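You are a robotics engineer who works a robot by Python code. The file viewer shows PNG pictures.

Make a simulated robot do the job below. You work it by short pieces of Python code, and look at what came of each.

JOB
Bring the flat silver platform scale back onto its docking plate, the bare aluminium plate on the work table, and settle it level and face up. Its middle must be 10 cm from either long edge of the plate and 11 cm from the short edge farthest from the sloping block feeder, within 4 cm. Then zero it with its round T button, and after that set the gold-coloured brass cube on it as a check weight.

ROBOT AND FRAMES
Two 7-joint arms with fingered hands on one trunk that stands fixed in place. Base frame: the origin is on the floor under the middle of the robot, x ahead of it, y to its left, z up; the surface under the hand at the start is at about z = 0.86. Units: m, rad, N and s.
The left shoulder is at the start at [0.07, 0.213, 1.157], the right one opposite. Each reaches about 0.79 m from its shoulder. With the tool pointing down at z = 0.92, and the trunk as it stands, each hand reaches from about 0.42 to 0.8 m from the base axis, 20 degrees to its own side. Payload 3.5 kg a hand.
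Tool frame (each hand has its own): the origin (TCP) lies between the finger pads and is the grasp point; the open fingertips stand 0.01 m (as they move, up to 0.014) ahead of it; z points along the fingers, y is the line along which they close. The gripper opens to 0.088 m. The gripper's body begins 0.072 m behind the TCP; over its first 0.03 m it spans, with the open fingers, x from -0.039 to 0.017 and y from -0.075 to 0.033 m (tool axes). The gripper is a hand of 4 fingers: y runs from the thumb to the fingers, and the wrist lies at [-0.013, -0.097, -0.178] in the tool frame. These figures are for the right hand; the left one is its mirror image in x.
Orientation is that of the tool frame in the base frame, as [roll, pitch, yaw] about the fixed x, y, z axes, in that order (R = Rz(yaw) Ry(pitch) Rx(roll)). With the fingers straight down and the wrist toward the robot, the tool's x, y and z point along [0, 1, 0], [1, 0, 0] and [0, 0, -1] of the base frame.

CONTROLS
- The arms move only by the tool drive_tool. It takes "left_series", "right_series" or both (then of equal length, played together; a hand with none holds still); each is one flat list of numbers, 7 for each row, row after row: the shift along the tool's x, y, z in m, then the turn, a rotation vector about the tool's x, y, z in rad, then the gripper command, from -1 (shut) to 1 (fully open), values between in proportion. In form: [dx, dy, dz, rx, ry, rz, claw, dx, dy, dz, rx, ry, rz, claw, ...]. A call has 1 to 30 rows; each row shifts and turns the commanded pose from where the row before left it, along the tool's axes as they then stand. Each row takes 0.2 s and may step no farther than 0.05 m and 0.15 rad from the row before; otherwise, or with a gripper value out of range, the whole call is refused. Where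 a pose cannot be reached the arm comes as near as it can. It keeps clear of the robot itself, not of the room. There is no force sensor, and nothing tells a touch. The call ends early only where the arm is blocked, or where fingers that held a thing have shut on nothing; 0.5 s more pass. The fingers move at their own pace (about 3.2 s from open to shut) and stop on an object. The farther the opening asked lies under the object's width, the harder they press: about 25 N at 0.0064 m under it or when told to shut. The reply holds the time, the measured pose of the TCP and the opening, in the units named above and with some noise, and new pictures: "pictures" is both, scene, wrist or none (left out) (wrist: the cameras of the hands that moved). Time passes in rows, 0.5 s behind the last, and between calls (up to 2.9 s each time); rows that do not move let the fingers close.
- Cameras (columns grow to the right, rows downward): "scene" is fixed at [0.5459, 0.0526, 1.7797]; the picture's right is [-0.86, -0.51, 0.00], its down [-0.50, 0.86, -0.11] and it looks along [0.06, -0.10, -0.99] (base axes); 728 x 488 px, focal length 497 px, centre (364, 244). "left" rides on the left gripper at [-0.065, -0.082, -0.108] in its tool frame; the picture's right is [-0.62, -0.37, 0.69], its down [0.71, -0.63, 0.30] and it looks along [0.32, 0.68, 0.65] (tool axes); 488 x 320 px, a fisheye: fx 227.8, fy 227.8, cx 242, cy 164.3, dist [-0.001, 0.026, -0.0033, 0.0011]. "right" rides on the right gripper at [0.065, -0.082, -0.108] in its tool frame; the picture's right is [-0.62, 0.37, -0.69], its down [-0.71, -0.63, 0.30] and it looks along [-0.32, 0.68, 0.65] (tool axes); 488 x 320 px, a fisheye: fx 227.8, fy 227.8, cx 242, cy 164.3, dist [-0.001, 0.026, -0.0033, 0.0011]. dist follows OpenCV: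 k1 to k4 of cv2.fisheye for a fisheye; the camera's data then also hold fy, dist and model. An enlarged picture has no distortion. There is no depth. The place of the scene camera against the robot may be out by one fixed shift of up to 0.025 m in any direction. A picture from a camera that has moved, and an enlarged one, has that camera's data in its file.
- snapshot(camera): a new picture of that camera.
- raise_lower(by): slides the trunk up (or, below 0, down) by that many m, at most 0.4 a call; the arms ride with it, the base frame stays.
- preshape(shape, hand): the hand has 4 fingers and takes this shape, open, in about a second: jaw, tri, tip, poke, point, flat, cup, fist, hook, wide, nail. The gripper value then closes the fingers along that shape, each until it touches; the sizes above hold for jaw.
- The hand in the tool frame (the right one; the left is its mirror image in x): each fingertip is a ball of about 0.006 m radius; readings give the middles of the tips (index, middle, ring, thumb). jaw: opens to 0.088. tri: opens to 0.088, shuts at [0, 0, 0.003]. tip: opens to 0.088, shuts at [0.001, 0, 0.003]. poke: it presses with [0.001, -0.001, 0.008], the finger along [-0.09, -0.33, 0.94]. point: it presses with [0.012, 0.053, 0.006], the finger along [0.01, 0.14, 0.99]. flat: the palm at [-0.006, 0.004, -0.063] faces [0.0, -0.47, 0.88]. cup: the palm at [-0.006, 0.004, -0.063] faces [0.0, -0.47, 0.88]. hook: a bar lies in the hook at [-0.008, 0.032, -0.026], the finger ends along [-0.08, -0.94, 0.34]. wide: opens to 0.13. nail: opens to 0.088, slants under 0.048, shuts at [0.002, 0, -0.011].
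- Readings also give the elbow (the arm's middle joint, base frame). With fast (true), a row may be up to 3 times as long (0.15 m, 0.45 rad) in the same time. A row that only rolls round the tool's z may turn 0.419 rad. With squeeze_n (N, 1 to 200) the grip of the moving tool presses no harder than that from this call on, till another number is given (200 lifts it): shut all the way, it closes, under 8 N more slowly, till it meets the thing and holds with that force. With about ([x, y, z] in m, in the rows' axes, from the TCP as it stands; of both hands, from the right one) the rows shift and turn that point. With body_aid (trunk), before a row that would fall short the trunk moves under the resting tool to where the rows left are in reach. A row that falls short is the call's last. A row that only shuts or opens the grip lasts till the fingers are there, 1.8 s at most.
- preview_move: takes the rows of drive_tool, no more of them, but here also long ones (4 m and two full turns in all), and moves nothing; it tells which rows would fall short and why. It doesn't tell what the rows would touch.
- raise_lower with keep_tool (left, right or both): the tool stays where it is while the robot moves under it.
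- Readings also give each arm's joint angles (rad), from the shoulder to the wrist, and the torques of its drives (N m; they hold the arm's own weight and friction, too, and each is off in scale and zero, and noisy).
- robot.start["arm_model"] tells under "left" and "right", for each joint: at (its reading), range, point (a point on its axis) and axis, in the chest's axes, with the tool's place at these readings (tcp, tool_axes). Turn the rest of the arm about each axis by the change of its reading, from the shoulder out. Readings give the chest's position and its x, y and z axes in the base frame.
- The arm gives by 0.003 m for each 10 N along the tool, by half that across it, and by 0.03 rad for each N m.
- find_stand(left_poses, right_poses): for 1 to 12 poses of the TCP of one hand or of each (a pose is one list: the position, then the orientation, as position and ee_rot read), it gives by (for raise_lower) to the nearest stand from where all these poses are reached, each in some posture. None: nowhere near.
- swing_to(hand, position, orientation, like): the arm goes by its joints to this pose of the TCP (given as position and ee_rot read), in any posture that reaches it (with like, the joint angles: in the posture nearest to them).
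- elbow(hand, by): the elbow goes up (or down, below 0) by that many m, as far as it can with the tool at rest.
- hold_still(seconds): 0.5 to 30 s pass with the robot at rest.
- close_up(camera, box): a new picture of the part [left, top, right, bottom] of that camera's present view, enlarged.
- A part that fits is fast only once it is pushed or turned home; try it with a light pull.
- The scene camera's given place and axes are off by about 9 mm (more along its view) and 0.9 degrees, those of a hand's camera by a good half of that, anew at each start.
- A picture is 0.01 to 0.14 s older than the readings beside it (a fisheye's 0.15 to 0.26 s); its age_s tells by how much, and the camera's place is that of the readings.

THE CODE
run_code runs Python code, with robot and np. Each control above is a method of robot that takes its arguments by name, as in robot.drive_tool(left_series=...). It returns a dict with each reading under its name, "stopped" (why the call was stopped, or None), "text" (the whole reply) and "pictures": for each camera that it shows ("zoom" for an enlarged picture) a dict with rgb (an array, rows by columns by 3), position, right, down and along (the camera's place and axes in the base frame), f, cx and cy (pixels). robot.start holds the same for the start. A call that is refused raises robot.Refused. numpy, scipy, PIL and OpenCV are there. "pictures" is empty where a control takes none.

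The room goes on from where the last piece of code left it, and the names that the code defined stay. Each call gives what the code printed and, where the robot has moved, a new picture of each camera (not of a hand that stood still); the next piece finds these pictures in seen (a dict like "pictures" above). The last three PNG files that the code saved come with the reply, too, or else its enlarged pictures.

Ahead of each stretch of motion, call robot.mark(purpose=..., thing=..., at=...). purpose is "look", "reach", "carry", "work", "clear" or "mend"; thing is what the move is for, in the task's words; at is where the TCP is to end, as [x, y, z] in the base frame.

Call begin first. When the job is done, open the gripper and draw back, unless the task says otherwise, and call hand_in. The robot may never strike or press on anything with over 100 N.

Request:
begin()

```text
The code runs in /workdir/runs/start0.
clock: 0.0
left_position: [0.5191, 0.2445, 1.1501]
left_ee_rot: [-3.141, 0.0, 1.571]
left_gripper_width: 0.0875
left_shape: jaw
left_fingertips: [[-0.0051, 0.049, 0.0022], [0.0091, 0.0494, 0.0027], [0.0231, 0.051, -0.0005], [0.0001, -0.0502, 0.0011]]
left_joint angles: [2.801, 0.616, 0.623, 1.841, 0.897, -0.305, -0.468]
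left_joint torques: [9.25, -4.34, 4.65, -2.53, -0.37, 0.37, 0.01]
left_elbow: [0.1743, 0.3696, 1.3875]
right_position: [0.5311, -0.1879, 1.1305]
right_ee_rot: [-3.139, -0.001, 1.569]
right_gripper_width: 0.0876
right_shape: jaw
right_fingertips: [[0.0052, 0.049, 0.0021], [-0.009, 0.0497, 0.0031], [-0.023, 0.0495, 0.0], [0.0001, -0.0496, 0.0005]]
right_joint angles: [2.77, 0.421, 0.572, 1.861, 0.733, -0.291, -0.264]
right_joint torques: [9.98, -2.61, 3.34, -4.59, -0.29, 0.47, 0.06]
right_elbow: [0.1914, -0.32, 1.4051]
trunk travel left (down, up): [-0.72, 0.12]
chest position: [0.0028, -0.0002, 1.1563]
chest axes: [[1.0, 0.0002, -0.0027], [-0.0002, 1.0, -0.0003], [0.0027, 0.0003, 1.0]]
at 0 s; pictures: scene, right, left
```

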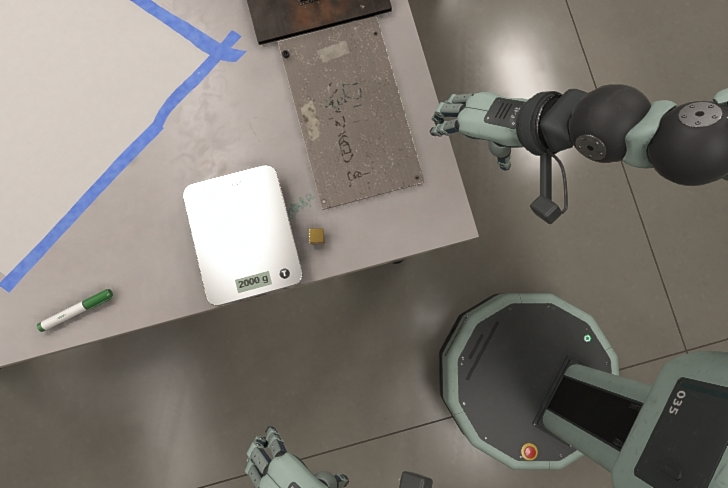

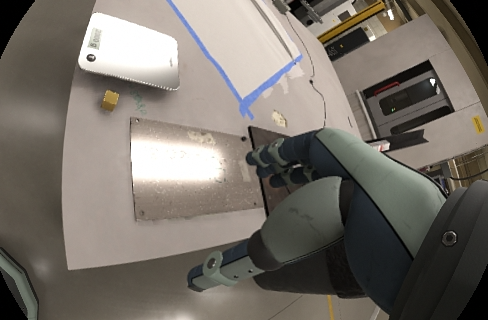

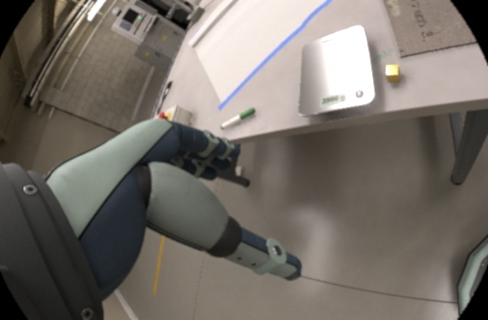

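```python
import numpy as np, cv2
from PIL import Image
s=robot.start
print(s.keys())
for k,p in s['pictures'].items():
    print(k,{a:(b if a!='rgb' else b.shape) for a,b in p.items()})
print(s['arm_model'])
r=robot.close_up(camera='scene',box=[160,140,360,320])
print(r['text'])
z=r['pictures']; print(z.keys())
Z1=z['zoom']
print({a:(b if a!='rgb' else b.shape) for a,b in Z1.items()})
r=robot.close_up(camera='scene',box=[230,0,490,260])
Z2=r['pictures']['zoom']
```

```text
dict_keys(['stopped', 'text', 'clock', 'left_position', 'left_ee_rot', 'left_gripper_width', 'left_shape', 'left_fingertips', 'left_joint angles', 'left_joint torques', 'left_elbow', 'right_position', 'right_ee_rot', 'right_gripper_width', 'right_shape', 'right_fingertips', 'right_joint angles', 'right_joint torques', 'right_elbow', 'trunk travel left (down, up)', 'chest position', 'chest axes', 'pictures', 'arm_model'])
scene {'position': array([0.5459, 0.0526, 1.7797]), 'right': array([-0.8624, -0.5063,  0.    ]), 'down': array([-0.5031,  0.8569, -0.1127]), 'along': array([ 0.0571, -0.0972, -0.9936]), 'f': 497.3, 'cx': 364.0, 'cy': 244.0, 'age_s': 0.09, 'rgb': (488, 728, 3)}
right {'position': array([ 0.446 , -0.1233,  1.2386]), 'right': array([ 0.3693, -0.6196,  0.6926]), 'down': array([-0.6292, -0.7152, -0.3042]), 'along': array([ 0.6839, -0.3235, -0.654 ]), 'f': 227.8, 'cx': 242.0, 'cy': 164.3, 'fy': 227.8, 'dist': array([-0.001 ,  0.026 , -0.0033,  0.0011]), 'model': 'fisheye', 'age_s': 0.252, 'rgb': (320, 488, 3)}
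left {'position': array([0.436 , 0.177 , 1.2574]), 'right': array([-0.3675, -0.6191, -0.694 ]), 'down': array([-0.6309,  0.7142, -0.303 ]), 'along': array([ 0.6833,  0.3265, -0.6531]), 'f': 227.8, 'cx': 242.0, 'cy': 164.3, 'fy': 227.8, 'dist': array([-0.001 ,  0.026 , -0.0033,  0.0011]), 'model': 'fisheye', 'age_s': 0.212, 'rgb': (320, 488, 3)}
{'left': {'at': [2.8016, 0.61575, 0.62238, 1.8408, 0.8971, -0.30561, -0.46792], 'range': [[-1.15192, 2.96706], [-0.40143, 2.56563], [-2.56563, 2.56563], [0.03491, 2.51327], [-1.46608, 1.46608], [-2.00713, 2.00713], [-3.00197, 3.00197]], 'point': [[0.0668, 0.1451, 0.0004], [0.0668, 0.2126, 0.0004], [0.0907, 0.2637, 0.0686], [0.1719, 0.3692, 0.2292], [0.3578, 0.2458, 0.2159], [0.4151, 0.2557, 0.1728], [0.4484, 0.2557, 0.1291]], 'axis': [[0.0, -1.0, -0.0003], [-0.9437, -0.0001, 0.3309], [-0.2701, -0.5773, -0.7705], [0.3948, 0.6635, -0.6356], [0.4946, 0.4294, 0.7556], [0.3588, -0.8928, 0.2725], [-0.6061, -0.0008, 0.7954]], 'slides': [False, False, False, False, False, False, False], 'tcp': [0.5129, 0.2433, -0.0045], 'tool_axes': [[0.0, 1.0, 0.0009], [1.0, 0.0, 0.0054], [0.0054, 0.0009, -1.0]]}, 'right': {'at': [2.76984, 0.42132, 0.57299, 1.86122, 0.73374, -0.29095, -0.26389], 'range': [[-1.15192, 2.96706], [-0.40143, 2.56563], [-2.56563, 2.56563], [0.03491, 2.51327], [-1.46608, 1.46608], [-2.00713, 2.00713], [-3.00197, 3.00197]], 'point': [[0.0668, -0.1457, 0.0003], [0.0668, -0.2132, 0.0003], [0.096, -0.2494, 0.0756], [0.1889, -0.3196, 0.2486], [0.3677, -0.1958, 0.197], [0.4256, -0.2012, 0.154], [0.4588, -0.2012, 0.1102]], 'axis': [[0.0, -1.0, -0.0003], [0.9327, 0.0001, -0.3606], [0.3291, -0.4091, 0.8511], [-0.3818, 0.7667, 0.5162], [-0.5626, 0.2503, -0.7879], [-0.2074, -0.9653, -0.1586], [0.6053, 0.0007, -0.796]], 'slides': [False, False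, False, False, False, False, False], 'tcp': [0.5232, -0.1885, -0.0234], 'tool_axes': [[-0.0003, 1.0, 0.0006], [1.0, 0.0002, 0.0044], [0.0044, 0.0006, -1.0]]}}
2.71 times; it has an f, cx and cy of its own
dict_keys(['zoom'])
{'position': array([0.5459, 0.0526, 1.7797]), 'right': array([-0.8624, -0.5063,  0.    ]), 'down': array([-0.5031,  0.8569, -0.1127]), 'along': array([ 0.0571, -0.0972, -0.9936]), 'f': 1348.3, 'cx': 646.0, 'cy': 282.0, 'age_s': 0.09, 'rgb': (488, 728, 3)}
at 0 s; pictures: 002_zoom.png, 003_zoom.png
```

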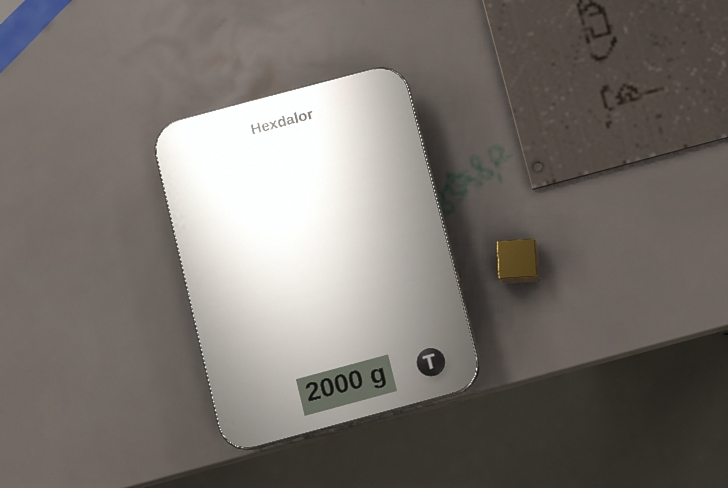

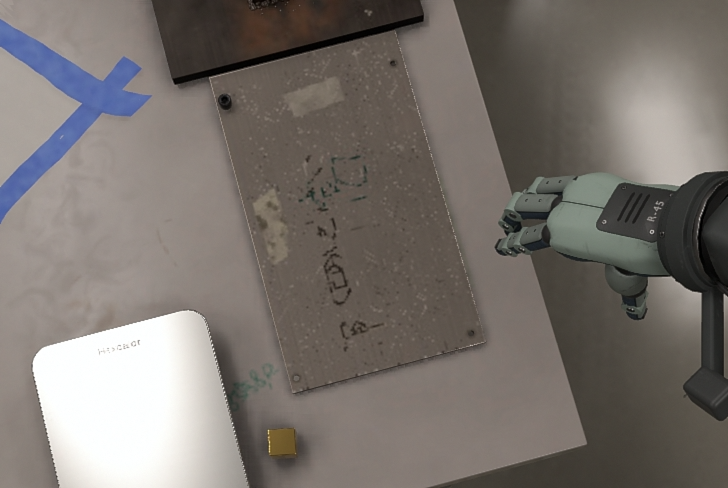

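```python
r=robot.close_up(camera='left',box=[280,10,420,130]); ZL=r['pictures']['zoom']; print(r['text'])
print({a:(b if a!='rgb' else b.shape) for a,b in ZL.items()})
r=robot.close_up(camera='right',box=[60,0,210,130]); ZR=r['pictures']['zoom']; print(r['text'])
print({a:(b if a!='rgb' else b.shape) for a,b in ZR.items()})
r=robot.close_up(camera='right',box=[110,90,310,240]); ZR2=r['pictures']['zoom']; print(r['text'])
```

```text
2.07 times; it has an f, cx and cy of its own
{'position': array([0.436 , 0.177 , 1.2574]), 'right': array([-0.3675, -0.6191, -0.694 ]), 'down': array([-0.6309,  0.7142, -0.303 ]), 'along': array([ 0.6833,  0.3265, -0.6531]), 'f': 472.2, 'cx': -80.3, 'cy': 526.2, 'age_s': 0.212, 'rgb': (488, 488, 3)}
1.87 times; it has an f, cx and cy of its own
{'position': array([ 0.446 , -0.1233,  1.2386]), 'right': array([ 0.3693, -0.6196,  0.6926]), 'down': array([-0.6292, -0.7152, -0.3042]), 'along': array([ 0.6839, -0.3235, -0.654 ]), 'f': 426.6, 'cx': 548.6, 'cy': 524.0, 'age_s': 0.252, 'rgb': (488, 488, 3)}
2.14 times; it has an f, cx and cy of its own
at 0 s; pictures: 004_zoom.png, 005_zoom.png, 006_zoom.png
```

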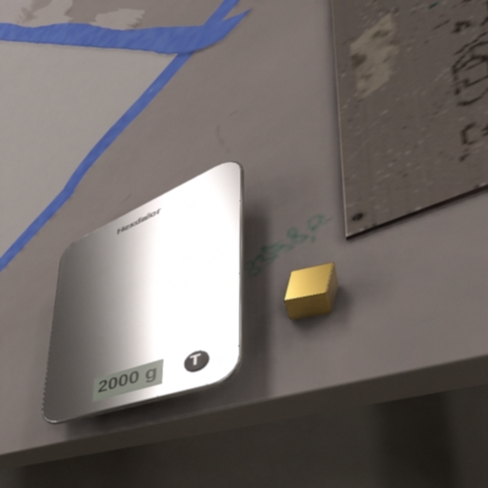

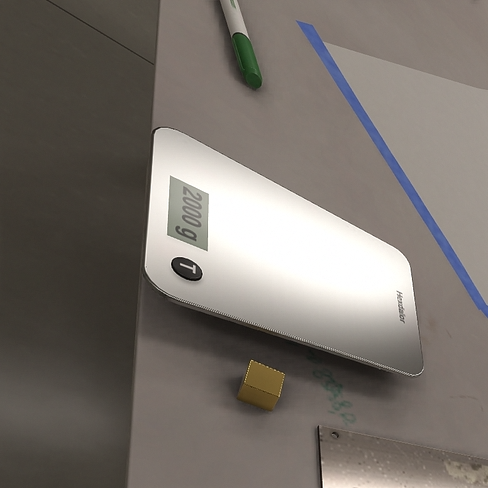

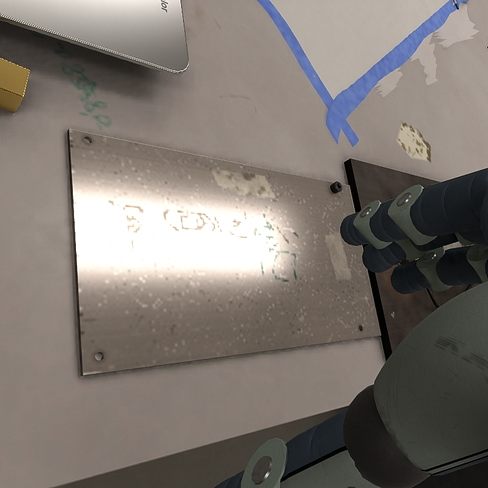

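```python
def ray(p,u,v):
    if p.get('model')=='fisheye':
        K=np.array([[p['f'],0,p['cx']],[0,p['fy'],p['cy']],[0,0,1.]])
        x,y=cv2.fisheye.undistortPoints(np.array([[[u,v]]],float),K,np.array(p['dist'],float))[0,0]
    else:
        x=(u-p['cx'])/p['f']; y=(v-p['cy'])/p['f']
    d=x*np.array(p['right'])+y*np.array(p['down'])+np.array(p['along'])
    return np.array(p['position'],float), d/np.linalg.norm(d)
def onz(p,u,v,z):
    o,d=ray(p,u,v); return o+d*(z-o[2])/d[2]
def tri(obs):
    A=np.zeros((3,3));b=np.zeros(3);rs=[ray(*o) for o in obs]
    for o,d in rs:
        M=np.eye(3)-np.outer(d,d);A+=M;b+=M@o
    X=np.linalg.solve(A,b)
    return X,[float(np.linalg.norm(np.cross(X-o,d))) for o,d in rs]
def proj(p,X):
    X=np.atleast_2d(X)-np.array(p['position'])
    c=np.stack([X@p['right'],X@p['down'],X@p['along']],1)
    if p.get('model')=='fisheye':
        K=np.array([[p['f'],0,p['cx']],[0,p['fy'],p['cy']],[0,0,1.]])
        return cv2.fisheye.distortPoints((c[:,:2]/c[:,2:])[None],K,np.array(p['dist'],float))[0]
    return c[:,:2]/c[:,2:]*p['f']+[p['cx'],p['cy']]
np.set_printoptions(precision=4,suppress=True)
print('T',tri([(Z1,430.5,362),(ZL,196.5,361),(ZR,187,268.5)]))
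print('T lr',tri([(ZL,196.5,361),(ZR,187,268.5)]))
print('plate corner',tri([(Z1,533,188),(ZL,346,236),(ZR,319,426)]))
print('plate corner lr',tri([(ZL,346,236),(ZR,319,426)]))
print('cube top',tri([(Z1,517,258.5),(ZL,309,281),(ZR,264,379)]))
print('cube top lr',tri([(ZL,309,281),(ZR,264,379)]))
print('plate c2',tri([(Z2,486,342),(ZR2,83,375)]))
for nm,(u,v) in dict(a=(293,393),b=(486,342),c=(209,77),d=(397,31),tc=(586,444)).items(): print(nm,onz(Z2,u,v,0.86))
A1=robot.close_up(camera='scene',box=[200,240,320,320])['pictures']['zoom']
A2=robot.close_up(camera='right',box=[70,35,140,115])['pictures']['zoom']
A3=robot.close_up(camera='left',box=[290,55,380,130])['pictures']['zoom']
```

```text
T (array([0.6873, 0.0772, 0.9053]), [0.006269528754309057, 0.005772225937458763, 0.0049276059683643885])
T lr (array([0.6822, 0.0734, 0.9102]), [0.0035554788497807583, 0.0035554788497808086])
plate corner (array([ 0.6944, -0.0559,  0.8706]), [0.004243685662788194, 0.004197211673299968, 0.005236968106598688])
plate corner lr (array([ 0.6899, -0.0566,  0.8749]), [0.0038564000732643666, 0.003856400073264248])
cube top (array([ 0.6755, -0.0081,  0.8916]), [0.004900435154697525, 0.0045996791839252454, 0.005305060670763745])
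cube top lr (array([ 0.6711, -0.0098,  0.8958]), [0.0038524308102894, 0.003852430810289505])
plate c2 (array([ 0.5584, -0.1948,  0.8622]), [0.0015689494164670265, 0.0015689494164669332])
a [ 0.6995 -0.054   0.86  ]
b [ 0.5589 -0.1969  0.86  ]
c [ 0.9463 -0.2956  0.86  ]
d [ 0.8033 -0.4385  0.86  ]
tc [ 0.4221 -0.1573  0.86  ]
at 0 s; pictures: 007_zoom.png, 008_zoom.png, 009_zoom.png
```

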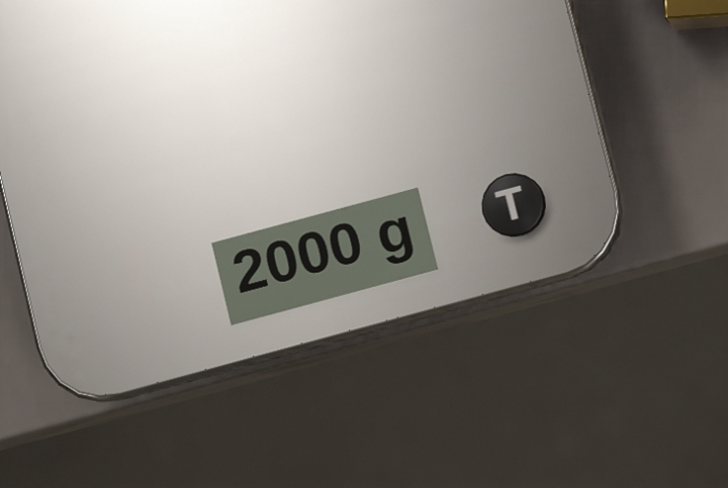

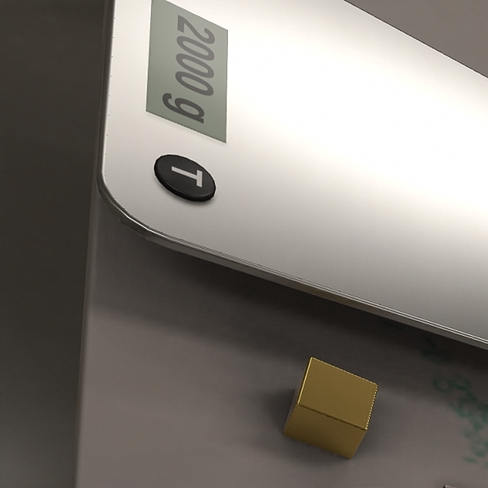

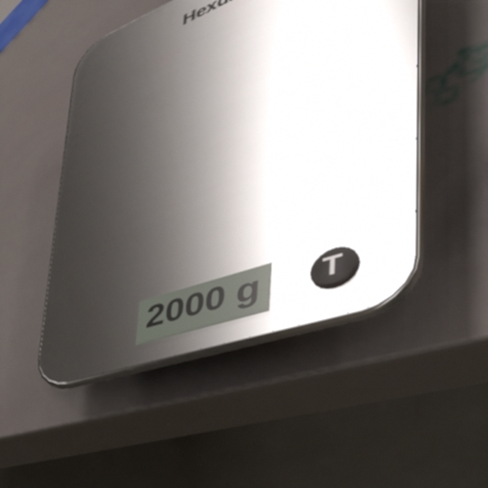

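```python
def zoom(cam,box):
    return robot.close_up(camera=cam,box=box)['pictures']['zoom']
def gam(p,g=0.55,sc=2):
    a=(np.clip(p['rgb']/255.,0,1)**g*255).astype(np.uint8)
    return cv2.resize(a,None,fx=sc,fy=sc,interpolation=cv2.INTER_CUBIC)
B1=zoom('left',[292,90,342,130]); B2=zoom('left',[335,80,385,125]); B3=zoom('right',[125,55,190,105])
Image.fromarray(gam(B1)).save('b1.png');Image.fromarray(gam(B2)).save('b2.png');Image.fromarray(gam(B3)).save('b3.png')
```

```text
at 0 s; pictures: b1.png, b2.png, b3.png
```

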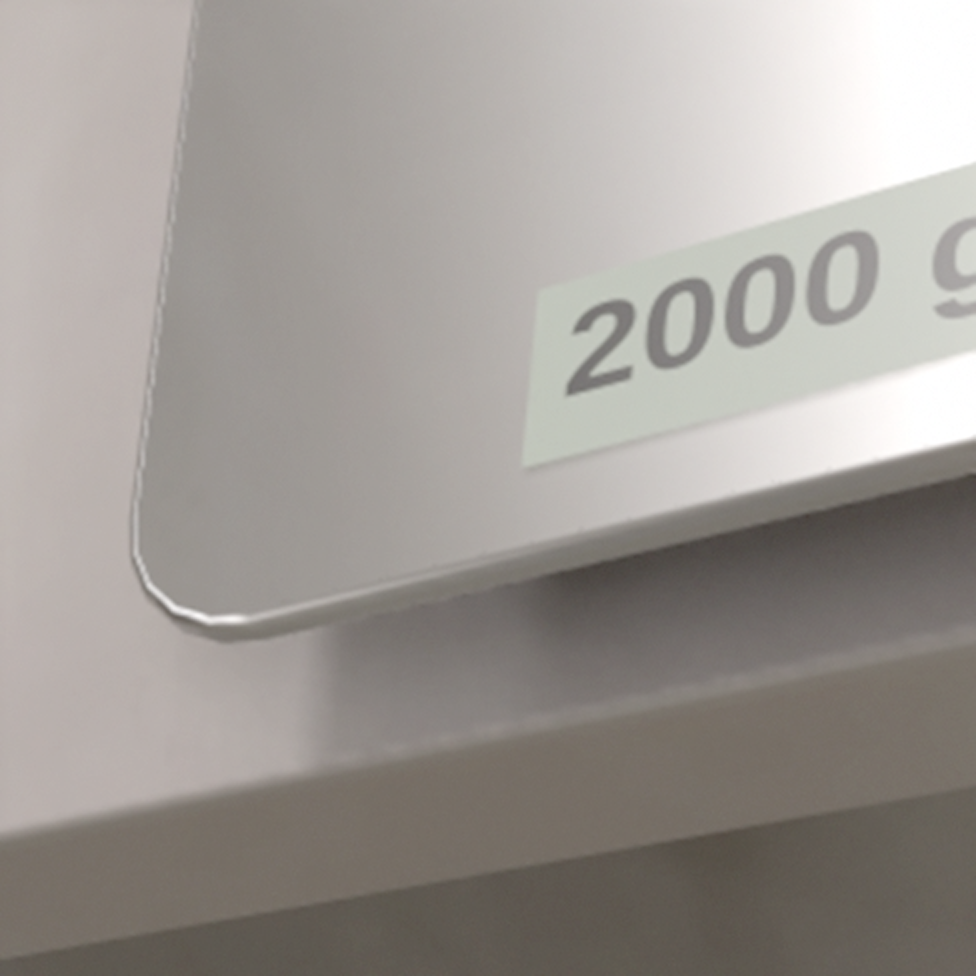

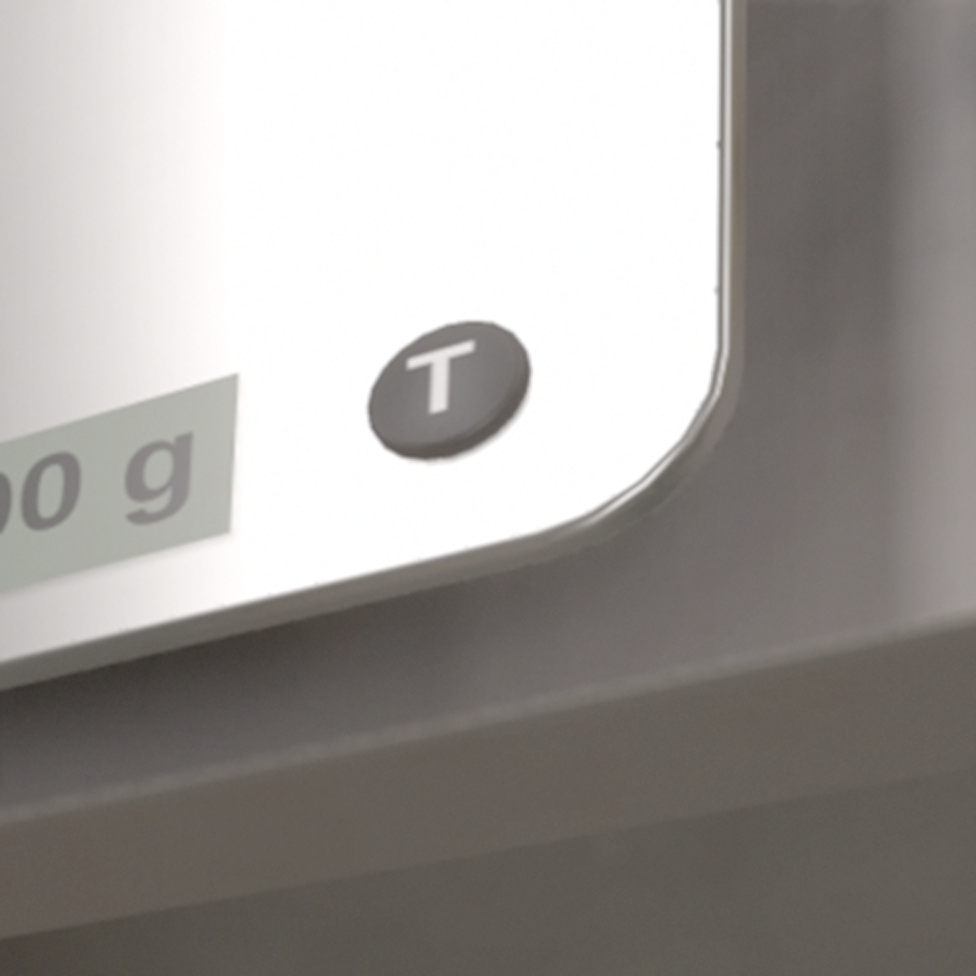

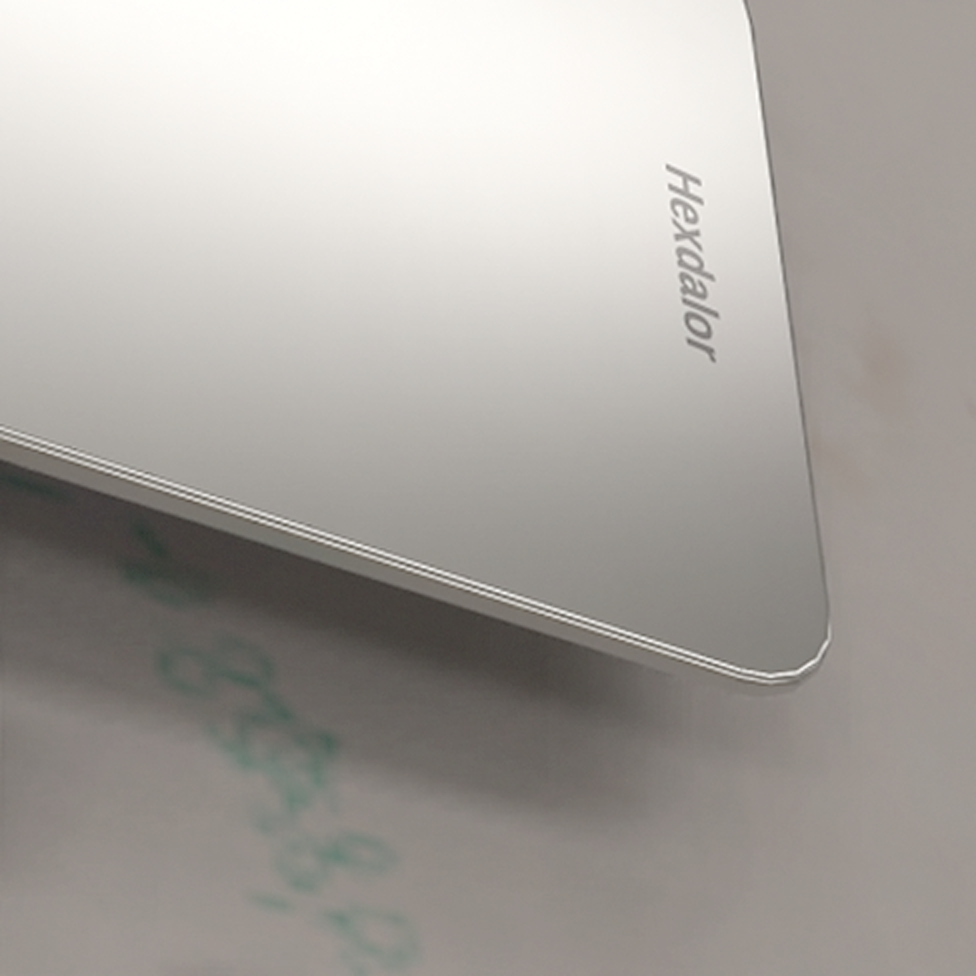

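```python
C1=zoom('scene',[190,15,310,95]); C2=zoom('right',[225,85,275,150]); C3=zoom('left',[315,0,365,40])
Image.fromarray(gam(C1,0.8,1)).save('b1.png');Image.fromarray(gam(C2,0.8,1)).save('b2.png');Image.fromarray(gam(C3,.8,1)).save('b3.png')
```

```text
at 0 s; pictures: b1.png, b2.png, b3.png
```

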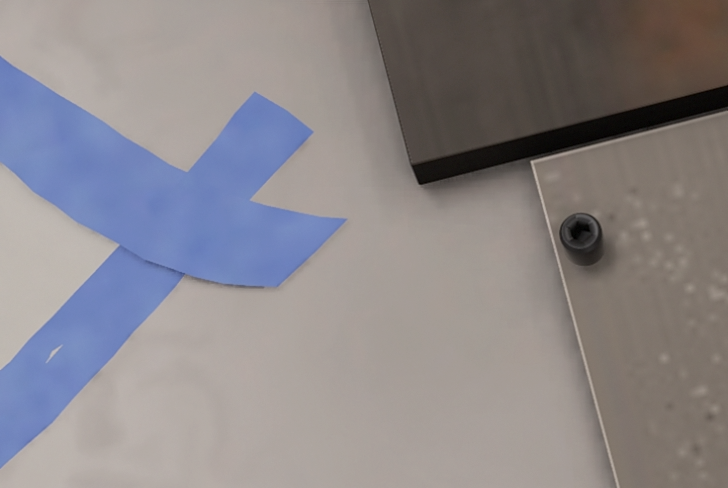

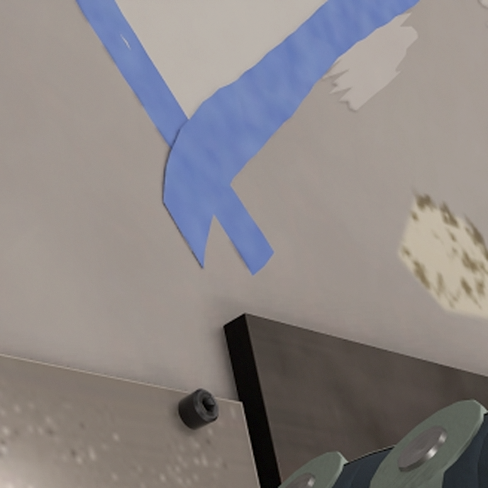

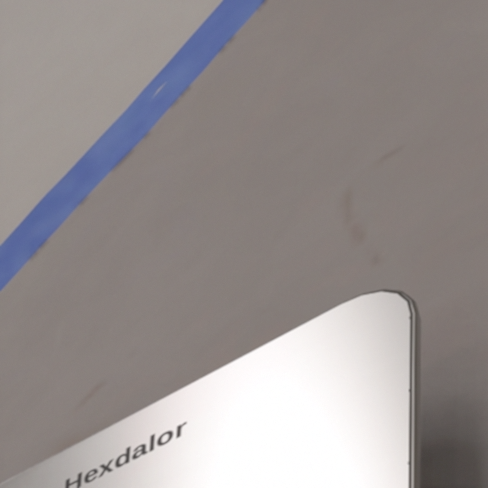

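```python
D1=zoom('scene',[270,180,390,260]); D2=zoom('right',[95,80,150,135]); D3=zoom('left',[375,40,420,90])
Image.fromarray(gam(D1,0.8,2)).save('b1.png');Image.fromarray(gam(D2,0.8,2)).save('b2.png');Image.fromarray(gam(D3,.8,2)).save('b3.png')
```

```text
at 0 s; pictures: b1.png, b2.png, b3.png
```

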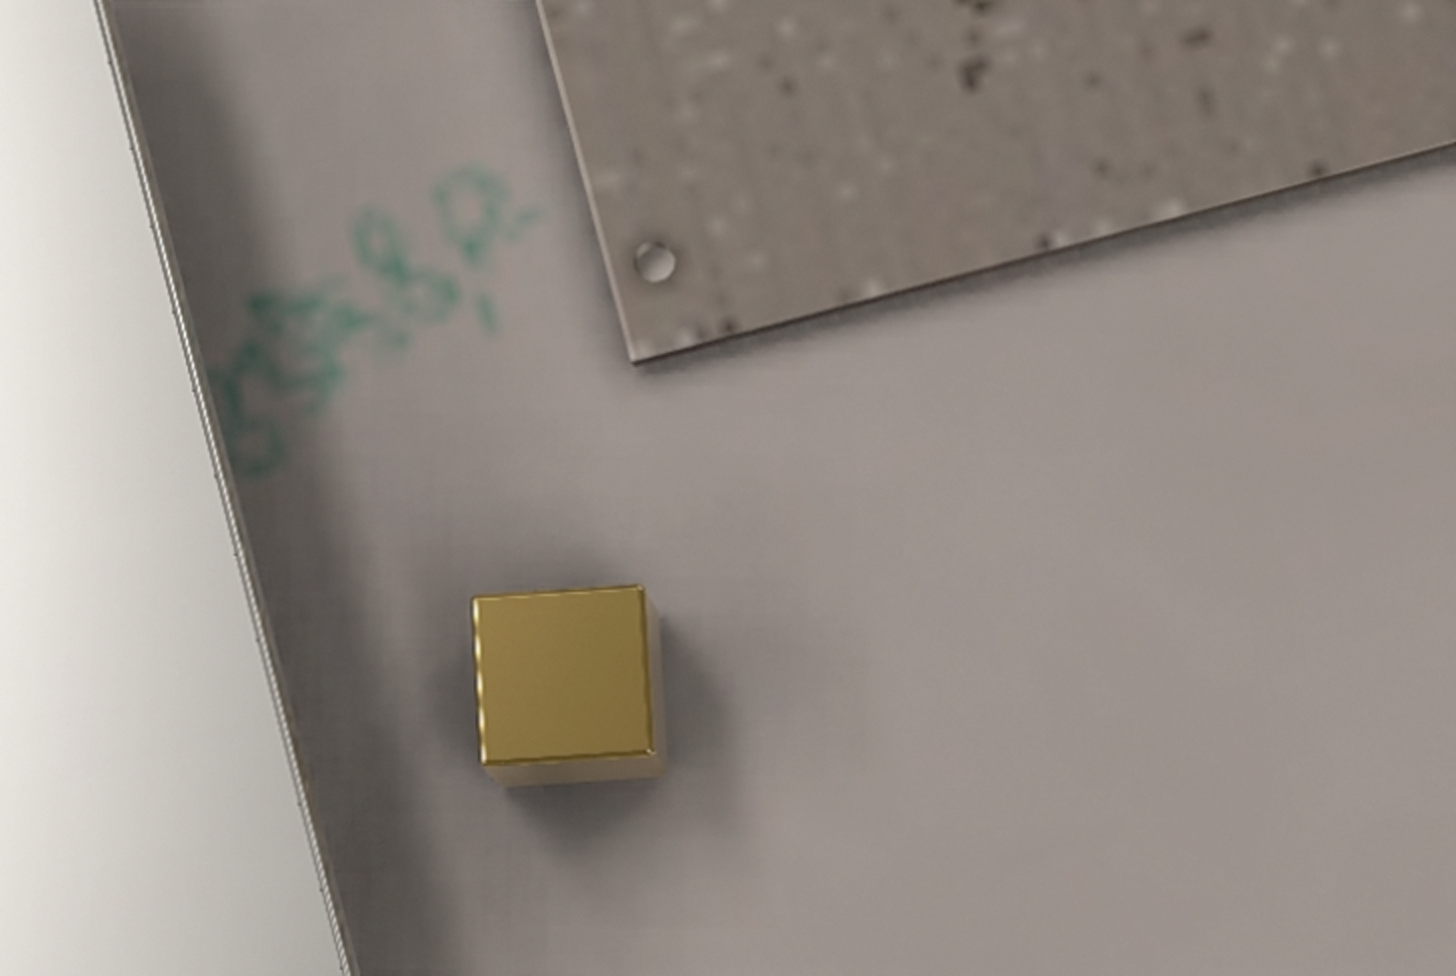

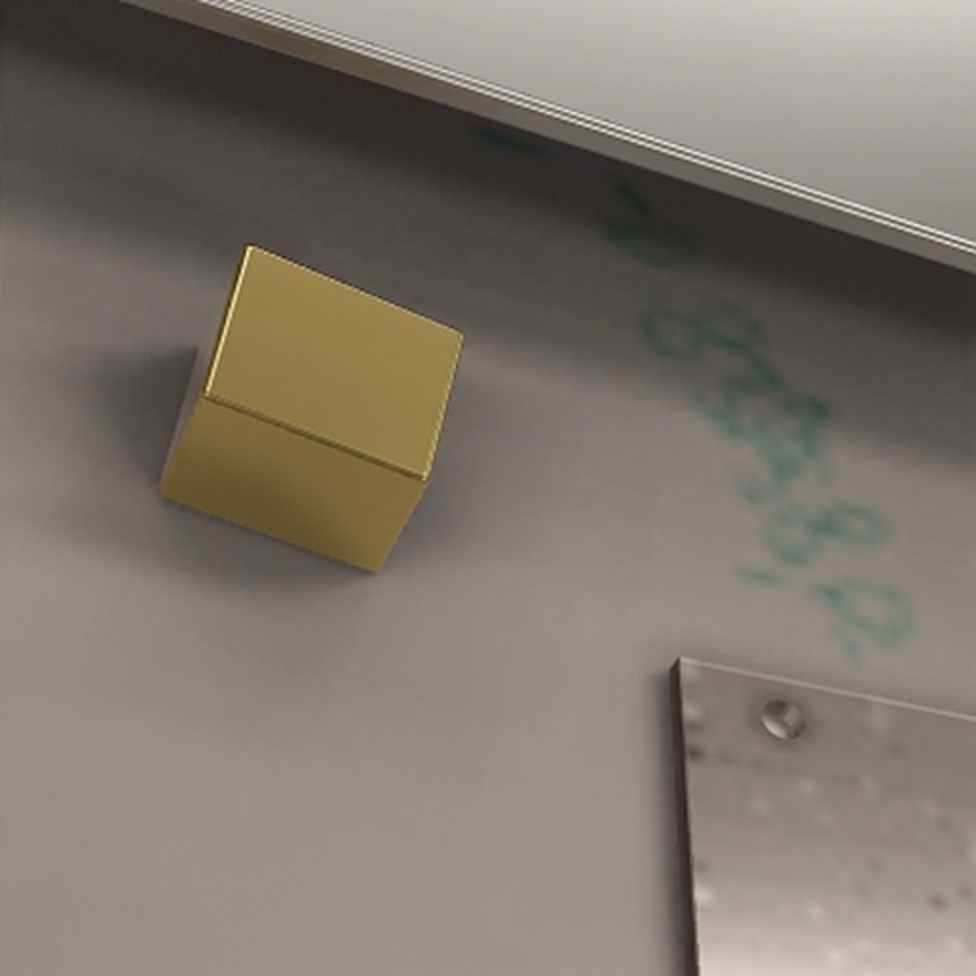

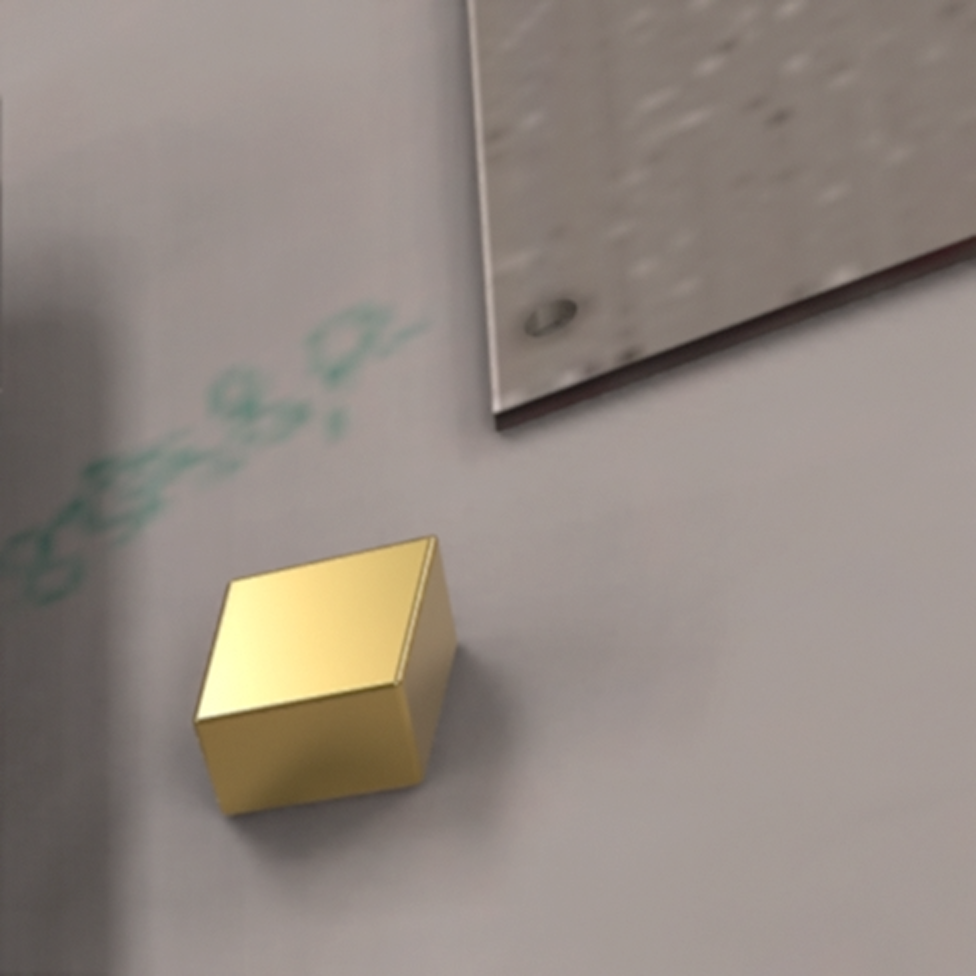

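```python
E1=zoom('scene',[0,255,130,342]); E2=zoom('left',[210,90,265,135]); E3=zoom('scene',[380,160,500,250])
Image.fromarray(gam(E1,0.8,1)).save('b1.png');Image.fromarray(gam(E2,0.8,1)).save('b2.png');Image.fromarray(gam(E3,.8,1)).save('b3.png')
```

```text
at 0 s; pictures: b1.png, b2.png, b3.png
```

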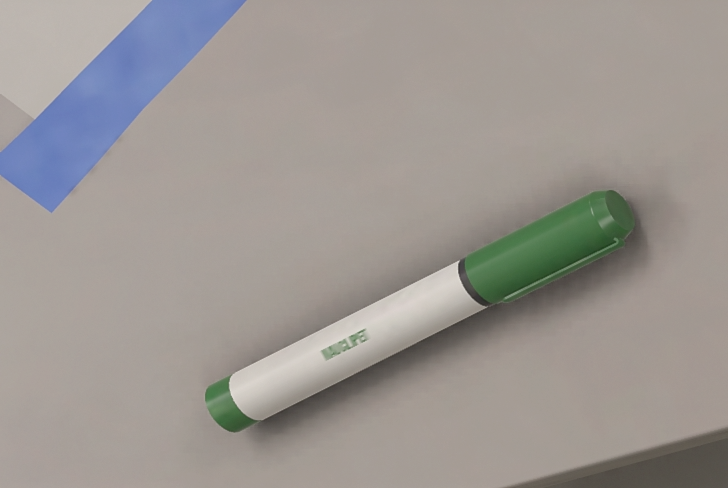

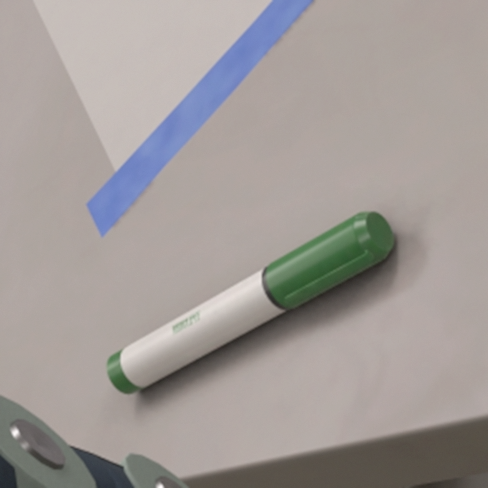

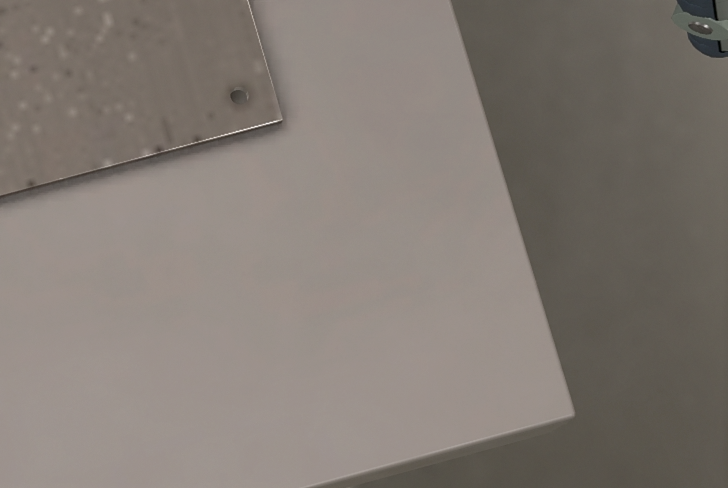

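```python
from scipy.optimize import least_squares
from scipy.spatial.transform import Rotation as Rot
S0=s['pictures']
# obs: name -> list of (cam, pic, u, v)
OBS={
 'd1':[('s',A1,211.5,242.5),('l',B1,539/2,289/2),('l',A3,139,301),('r',A2,228.5,29)],
 'd2':[('s',A1,417.5,187.5),('l',B2,238/2,373/2),('r',A2,226,143)],
 'd3':[('s',A1,438,269),('l',B2,231/2,532/2),('r',A2,146,110.5)],
 'd4':[('s',A1,231.5,325),('l',B1,523/2,468/2)],
 'T':[('s',A1,511,203),('l',B2,440/2,380/2),('r',A2,187,178)],
 'c1':[('s',D1,473/2,598/2),('r',D2,248/2,245/2),('l',D3,231/2,582/2)],
 'c2':[('s',D1,643/2,585/2),('r',D2,427/2,480/2),('l',D3,435/2,536/2)],
 'c3':[('s',D1,654/2,753/2),('r',D2,205/2,399/2),('l',D3,400/2,684/2)],
 'c4':[('s',D1,482/2,765/2),('l',D3,196/2,720/2)],
 'cb3':[('s',D1,667/2,774/2),('r',D2,161/2,494/2),('l',D3,424/2,783/2)],
 'pa':[('s',D1,633/2,360/2),('r',D2,679/2,658/2),('l',D3,495/2,413/2)],
 'ph':[('s',D1,655/2,262/2),('r',D2,783/2,720/2),('l',D3,551/2,317/2)],
 'g':[('s',D1,486/2,312/2),('r',D2,760/2,575/2),('l',D3,337/2,422/2)],
 'pb':[('s',E3,282,121),('r',ZR2,83,375)],
 'pbh':[('s',E3,238.5,96.5),('r',ZR2,99,356)],
 'pc':[('s',C1,531,161),('r',C2,242,402)],
 'tc':[('s',E3,574,414),('r',S0['right'],68,269.5)],
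 't1':[('s',C1,347,219),('r',C2,203,268),('l',ZL,251,9)],
 't2':[('s',C1,313,131),('r',C2,254,275)],
 't3':[('s',C1,255,92),('r',C2,274,253)],
 't4':[('s',C1,54,354),('r',C2,126,42),('l',C3,160,90)],
 't5':[('s',E1,52,212),('l',E2,103,237),('r',ZR,296,21)],
 't6':[('s',E1,35,120),('l',E2,116,172)],
}
# cube corner c1 in right camera: check identity
OBS['c1']=[('s',D1,473/2,598/2),('r',D2,464/2,335/2),('l',D3,231/2,582/2)]
OBS['c4'].append(('r',D2,248/2,245/2))
PL={'table':['cb3','g','tc','t1','t2','t3','t4','t5','t6'],'plate':['pa','ph','pb','pbh','pc'],'cube':['c1','c2','c3','c4']}
CORR={'s':np.zeros(6),'l':np.zeros(6),'r':np.zeros(6)}
def fix(p,c):
    if isinstance(c,str): c=CORR[c]
    M=np.stack([p['right'],p['down'],p['along']],1)
    M2=M@Rot.from_rotvec(c[3:]).as_matrix()
    q=dict(p); q['position']=np.array(p['position'])+M@c[:3]; q['right'],q['down'],q['along']=M2.T
    return q
KNOWN={}
def BA(verbose=True):
    names=list(OBS); pl=list(PL)
    X0=[tri([(o[1],o[2],o[3]) for o in OBS[n]])[0] if n not in KNOWN else KNOWN[n][0] for n in names]
    x0=np.concatenate([np.zeros(18),[np.mean([X0[names.index(n)][2] for n in PL[k]]) for k in pl],np.ravel(X0)])
    def res(x,det=False):
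        C={k:x[6*i:6*i+6] for i,k in enumerate('slr')}
        X=x[18+len(pl):].reshape(-1,3); r=[]; D={}
        r+=list(C['s']/[.013,.013,.016,.009,.009,.009])
        for k in 'lr': r+=list(C[k]/[.003,.003,.004,.0055,.0055,.0055])
        for n,P in zip(names,X):
            for c,p,u,v in OBS[n]:
                o,d=ray(fix(p,C[c]),u,v)
                e=np.cross((P-o)/np.linalg.norm(P-o),d)
                sg=max(1.0/p['f'],0.0005)
                r+=list(e/sg); D.setdefault(n,[]).append(round(float(np.linalg.norm(e)/sg),1))
            if n in KNOWN: r+=list((P-KNOWN[n][0])/KNOWN[n][1])
        for i,k in enumerate(pl):
            for n in PL[k]: r.append((X[names.index(n)][2]-x[18+i])/0.0005)
        return D if det else np.array(r)
    sol=least_squares(res,x0,loss='soft_l1',x_scale=0.01)
    x=sol.x; cov=np.linalg.inv(sol.jac.T@sol.jac); sd=np.sqrt(np.diag(cov))
    for i,k in enumerate('slr'): CORR[k]=x[6*i:6*i+6]
    P=dict(zip(names,x[18+len(pl):].reshape(-1,3))); D=res(x,True)
    if verbose:
        print(CORR); print({k:(round(x[18+i],4),round(sd[18+i],4)) for i,k in enumerate(pl)})
        for n in names: print(n,P[n],D[n])
    return P,{k:x[18+i] for i,k in enumerate(pl)}
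P,H=BA()
print(np.linalg.norm(P['pa']-P['pb']),np.linalg.norm(P['pa']-P['pc']),np.linalg.norm(P['c1']-P['c2']))
```

```text
{'s': array([-0.0018,  0.0027,  0.0299,  0.0062,  0.004 ,  0.0058]), 'l': array([ 0.0005,  0.0021, -0.0016, -0.0075, -0.003 ,  0.0015]), 'r': array([ 0.0021, -0.0008,  0.0019, -0.0002,  0.0012,  0.0045])}
{'table': (np.float64(0.8643), np.float64(0.0077)), 'plate': (np.float64(0.8686), np.float64(0.0076)), 'cube': (np.float64(0.8885), np.float64(0.0073))}
d1 [0.7552 0.1268 0.9031] [0.3, 0.4, 0.5, 0.4]
d2 [0.7135 0.0847 0.9028] [0.2, 0.1, 0.1]
d3 [0.6965 0.1013 0.903 ] [0.3, 0.2, 0.3]
d4 [0.7385 0.1435 0.9024] [0.1, 0.0]
T [0.6883 0.0751 0.9045] [0.2, 0.8, 1.7]
c1 [ 0.6935 -0.0125  0.8884] [0.4, 0.3, 0.1]
c2 [ 0.6733 -0.026   0.8886] [0.4, 0.4, 0.1]
c3 [ 0.6596 -0.006   0.8884] [0.3, 0.3, 0.3]
c4 [0.6799 0.0077 0.8885] [0.5, 0.5, 0.2]
cb3 [ 0.6593 -0.0059  0.8643] [0.1, 0.6, 0.6]
pa [ 0.6945 -0.0561  0.8685] [0.4, 0.2, 0.3]
ph [ 0.6993 -0.0707  0.8687] [0.2, 0.1, 0.4]
g [ 0.7177 -0.0519  0.8643] [0.6, 0.5, 0.2]
pb [ 0.5591 -0.1927  0.8686] [0.3, 0.5]
pbh [ 0.5757 -0.1926  0.8686] [0.1, 0.1]
pc [ 0.9301 -0.2897  0.8686] [0.2, 0.2]
tc [ 0.4269 -0.1556  0.8643] [0.1, 0.5]
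t1 [ 0.9713 -0.2465  0.8643] [0.2, 0.2, 0.5]
t2 [ 0.9957 -0.2659  0.8644] [0.2, 0.3]
t3 [ 1.0179 -0.2679  0.8642] [0.3, 0.3]
t4 [ 1.0262 -0.164   0.8644] [0.3, 0.2, 0.3]
t5 [1.0974 0.3493 0.8641] [0.4, 0.5, 0.3]
t6 [1.1189 0.3279 0.8645] [0.4, 0.4]
0.192300006268181 0.3317122855431476 0.024328764348158255
at 0 s; pictures: none, as the robot has not moved
```

```python
U=P['pa']-P['pb'];U[2]=0;U/=np.linalg.norm(U); V=np.array([U[1],-U[0],0]); O=P['tc'].copy(); O[2]=0
print(U,V,np.degrees(np.arctan2(U[1],U[0])))
def uv(X): X=np.array(X)-O; return np.array([X@U,X@V,X[2]])
def W(u,v,z): return O+u*U+v*V+np.array([0,0,z])
for n in P: print(n,uv(P[n]))
def ortho(p,z,u0,u1,v0,v1,res=0.0005):
    us=np.arange(u1,u0,-res); vs=np.arange(v1,v0,-res)
    uu,vv=np.meshgrid(us,vs); X=O+uu[...,None]*U+vv[...,None]*V+np.array([0,0,z])
    q=proj(p,X.reshape(-1,3)).reshape(uu.shape+(2,)).astype(np.float32)
    im=cv2.remap(p['rgb'],q[...,0],q[...,1],cv2.INTER_CUBIC)
    im=(np.clip(im/255.,0,1)**0.75*255).astype(np.uint8).copy()
    for u in np.arange(np.ceil(u0/.02)*.02,u1,.02):
        x=int(round((u1-u)/res)); cv2.line(im,(x,0),(x,8),(255,0,0),1); cv2.putText(im,'%d'%round(u*100),(x-8,22),0,0.4,(255,0,0),1)
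        for v in np.arange(np.ceil(v0/.02)*.02,v1,.02):
            cv2.circle(im,(x,int(round((v1-v)/res))),1,(255,0,0),-1)
    for v in np.arange(np.ceil(v0/.02)*.02,v1,.02):
        y=int(round((v1-v)/res)); cv2.putText(im,'%d'%round(v*100),(2,y+4),0,0.4,(255,0,0),1)
    return im
for i,(p,c) in enumerate([(Z1,'s'),(ZL,'l'),(ZR,'r')]):
    Image.fromarray(ortho(fix(p,c),0.9028,0.24,0.54,-0.04,0.26,0.0004)).save(f'b{i+1}.png')
print('cams',uv(S0['left']['position']),uv(S0['right']['position']),'shoulders',uv([0.07,.213,1.157]),uv([0.07,-.213,1.157]),'base',uv([0,0,0]))
```

```text
[0.7042 0.71   0.    ] [ 0.71   -0.7042  0.    ] 45.236589039204624
d1 [0.4317 0.0343 0.9031]
d2 [0.3724 0.0343 0.9028]
d3 [0.3723 0.0106 0.903 ]
d4 [0.4318 0.0107 0.9024]
T [0.3479 0.0232 0.9045]
c1 [0.2894 0.0885 0.8884]
c2 [0.2656 0.0837 0.8886]
c3 [0.2701 0.0599 0.8884]
c4 [0.2941 0.0646 0.8885]
cb3 [0.27   0.0596 0.8643]
pa [0.2591 0.12   0.8685]
ph [0.2522 0.1337 0.8687]
g [0.2784 0.1335 0.8643]
pb [0.0668 0.12   0.8686]
pbh [0.0786 0.1318 0.8686]
pc [0.2592 0.4517 0.8686]
tc [0.     0.     0.8643]
t1 [0.3188 0.4506 0.8643]
t2 [0.3222 0.4816 0.8644]
t3 [0.3365 0.4988 0.8642]
t4 [0.416  0.4315 0.8644]
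t5 [0.8307 0.1206 0.8641]
t6 [0.8307 0.1509 0.8645]
cams [ 0.2426 -0.2277  1.2574] [ 0.0364 -0.0091  1.2386] shoulders [ 0.0104 -0.5129  1.157 ] [-0.292 -0.213  1.157] base [-0.1901 -0.4126  0.    ]
at 0 s; pictures: b1.png, b2.png, b3.png
```

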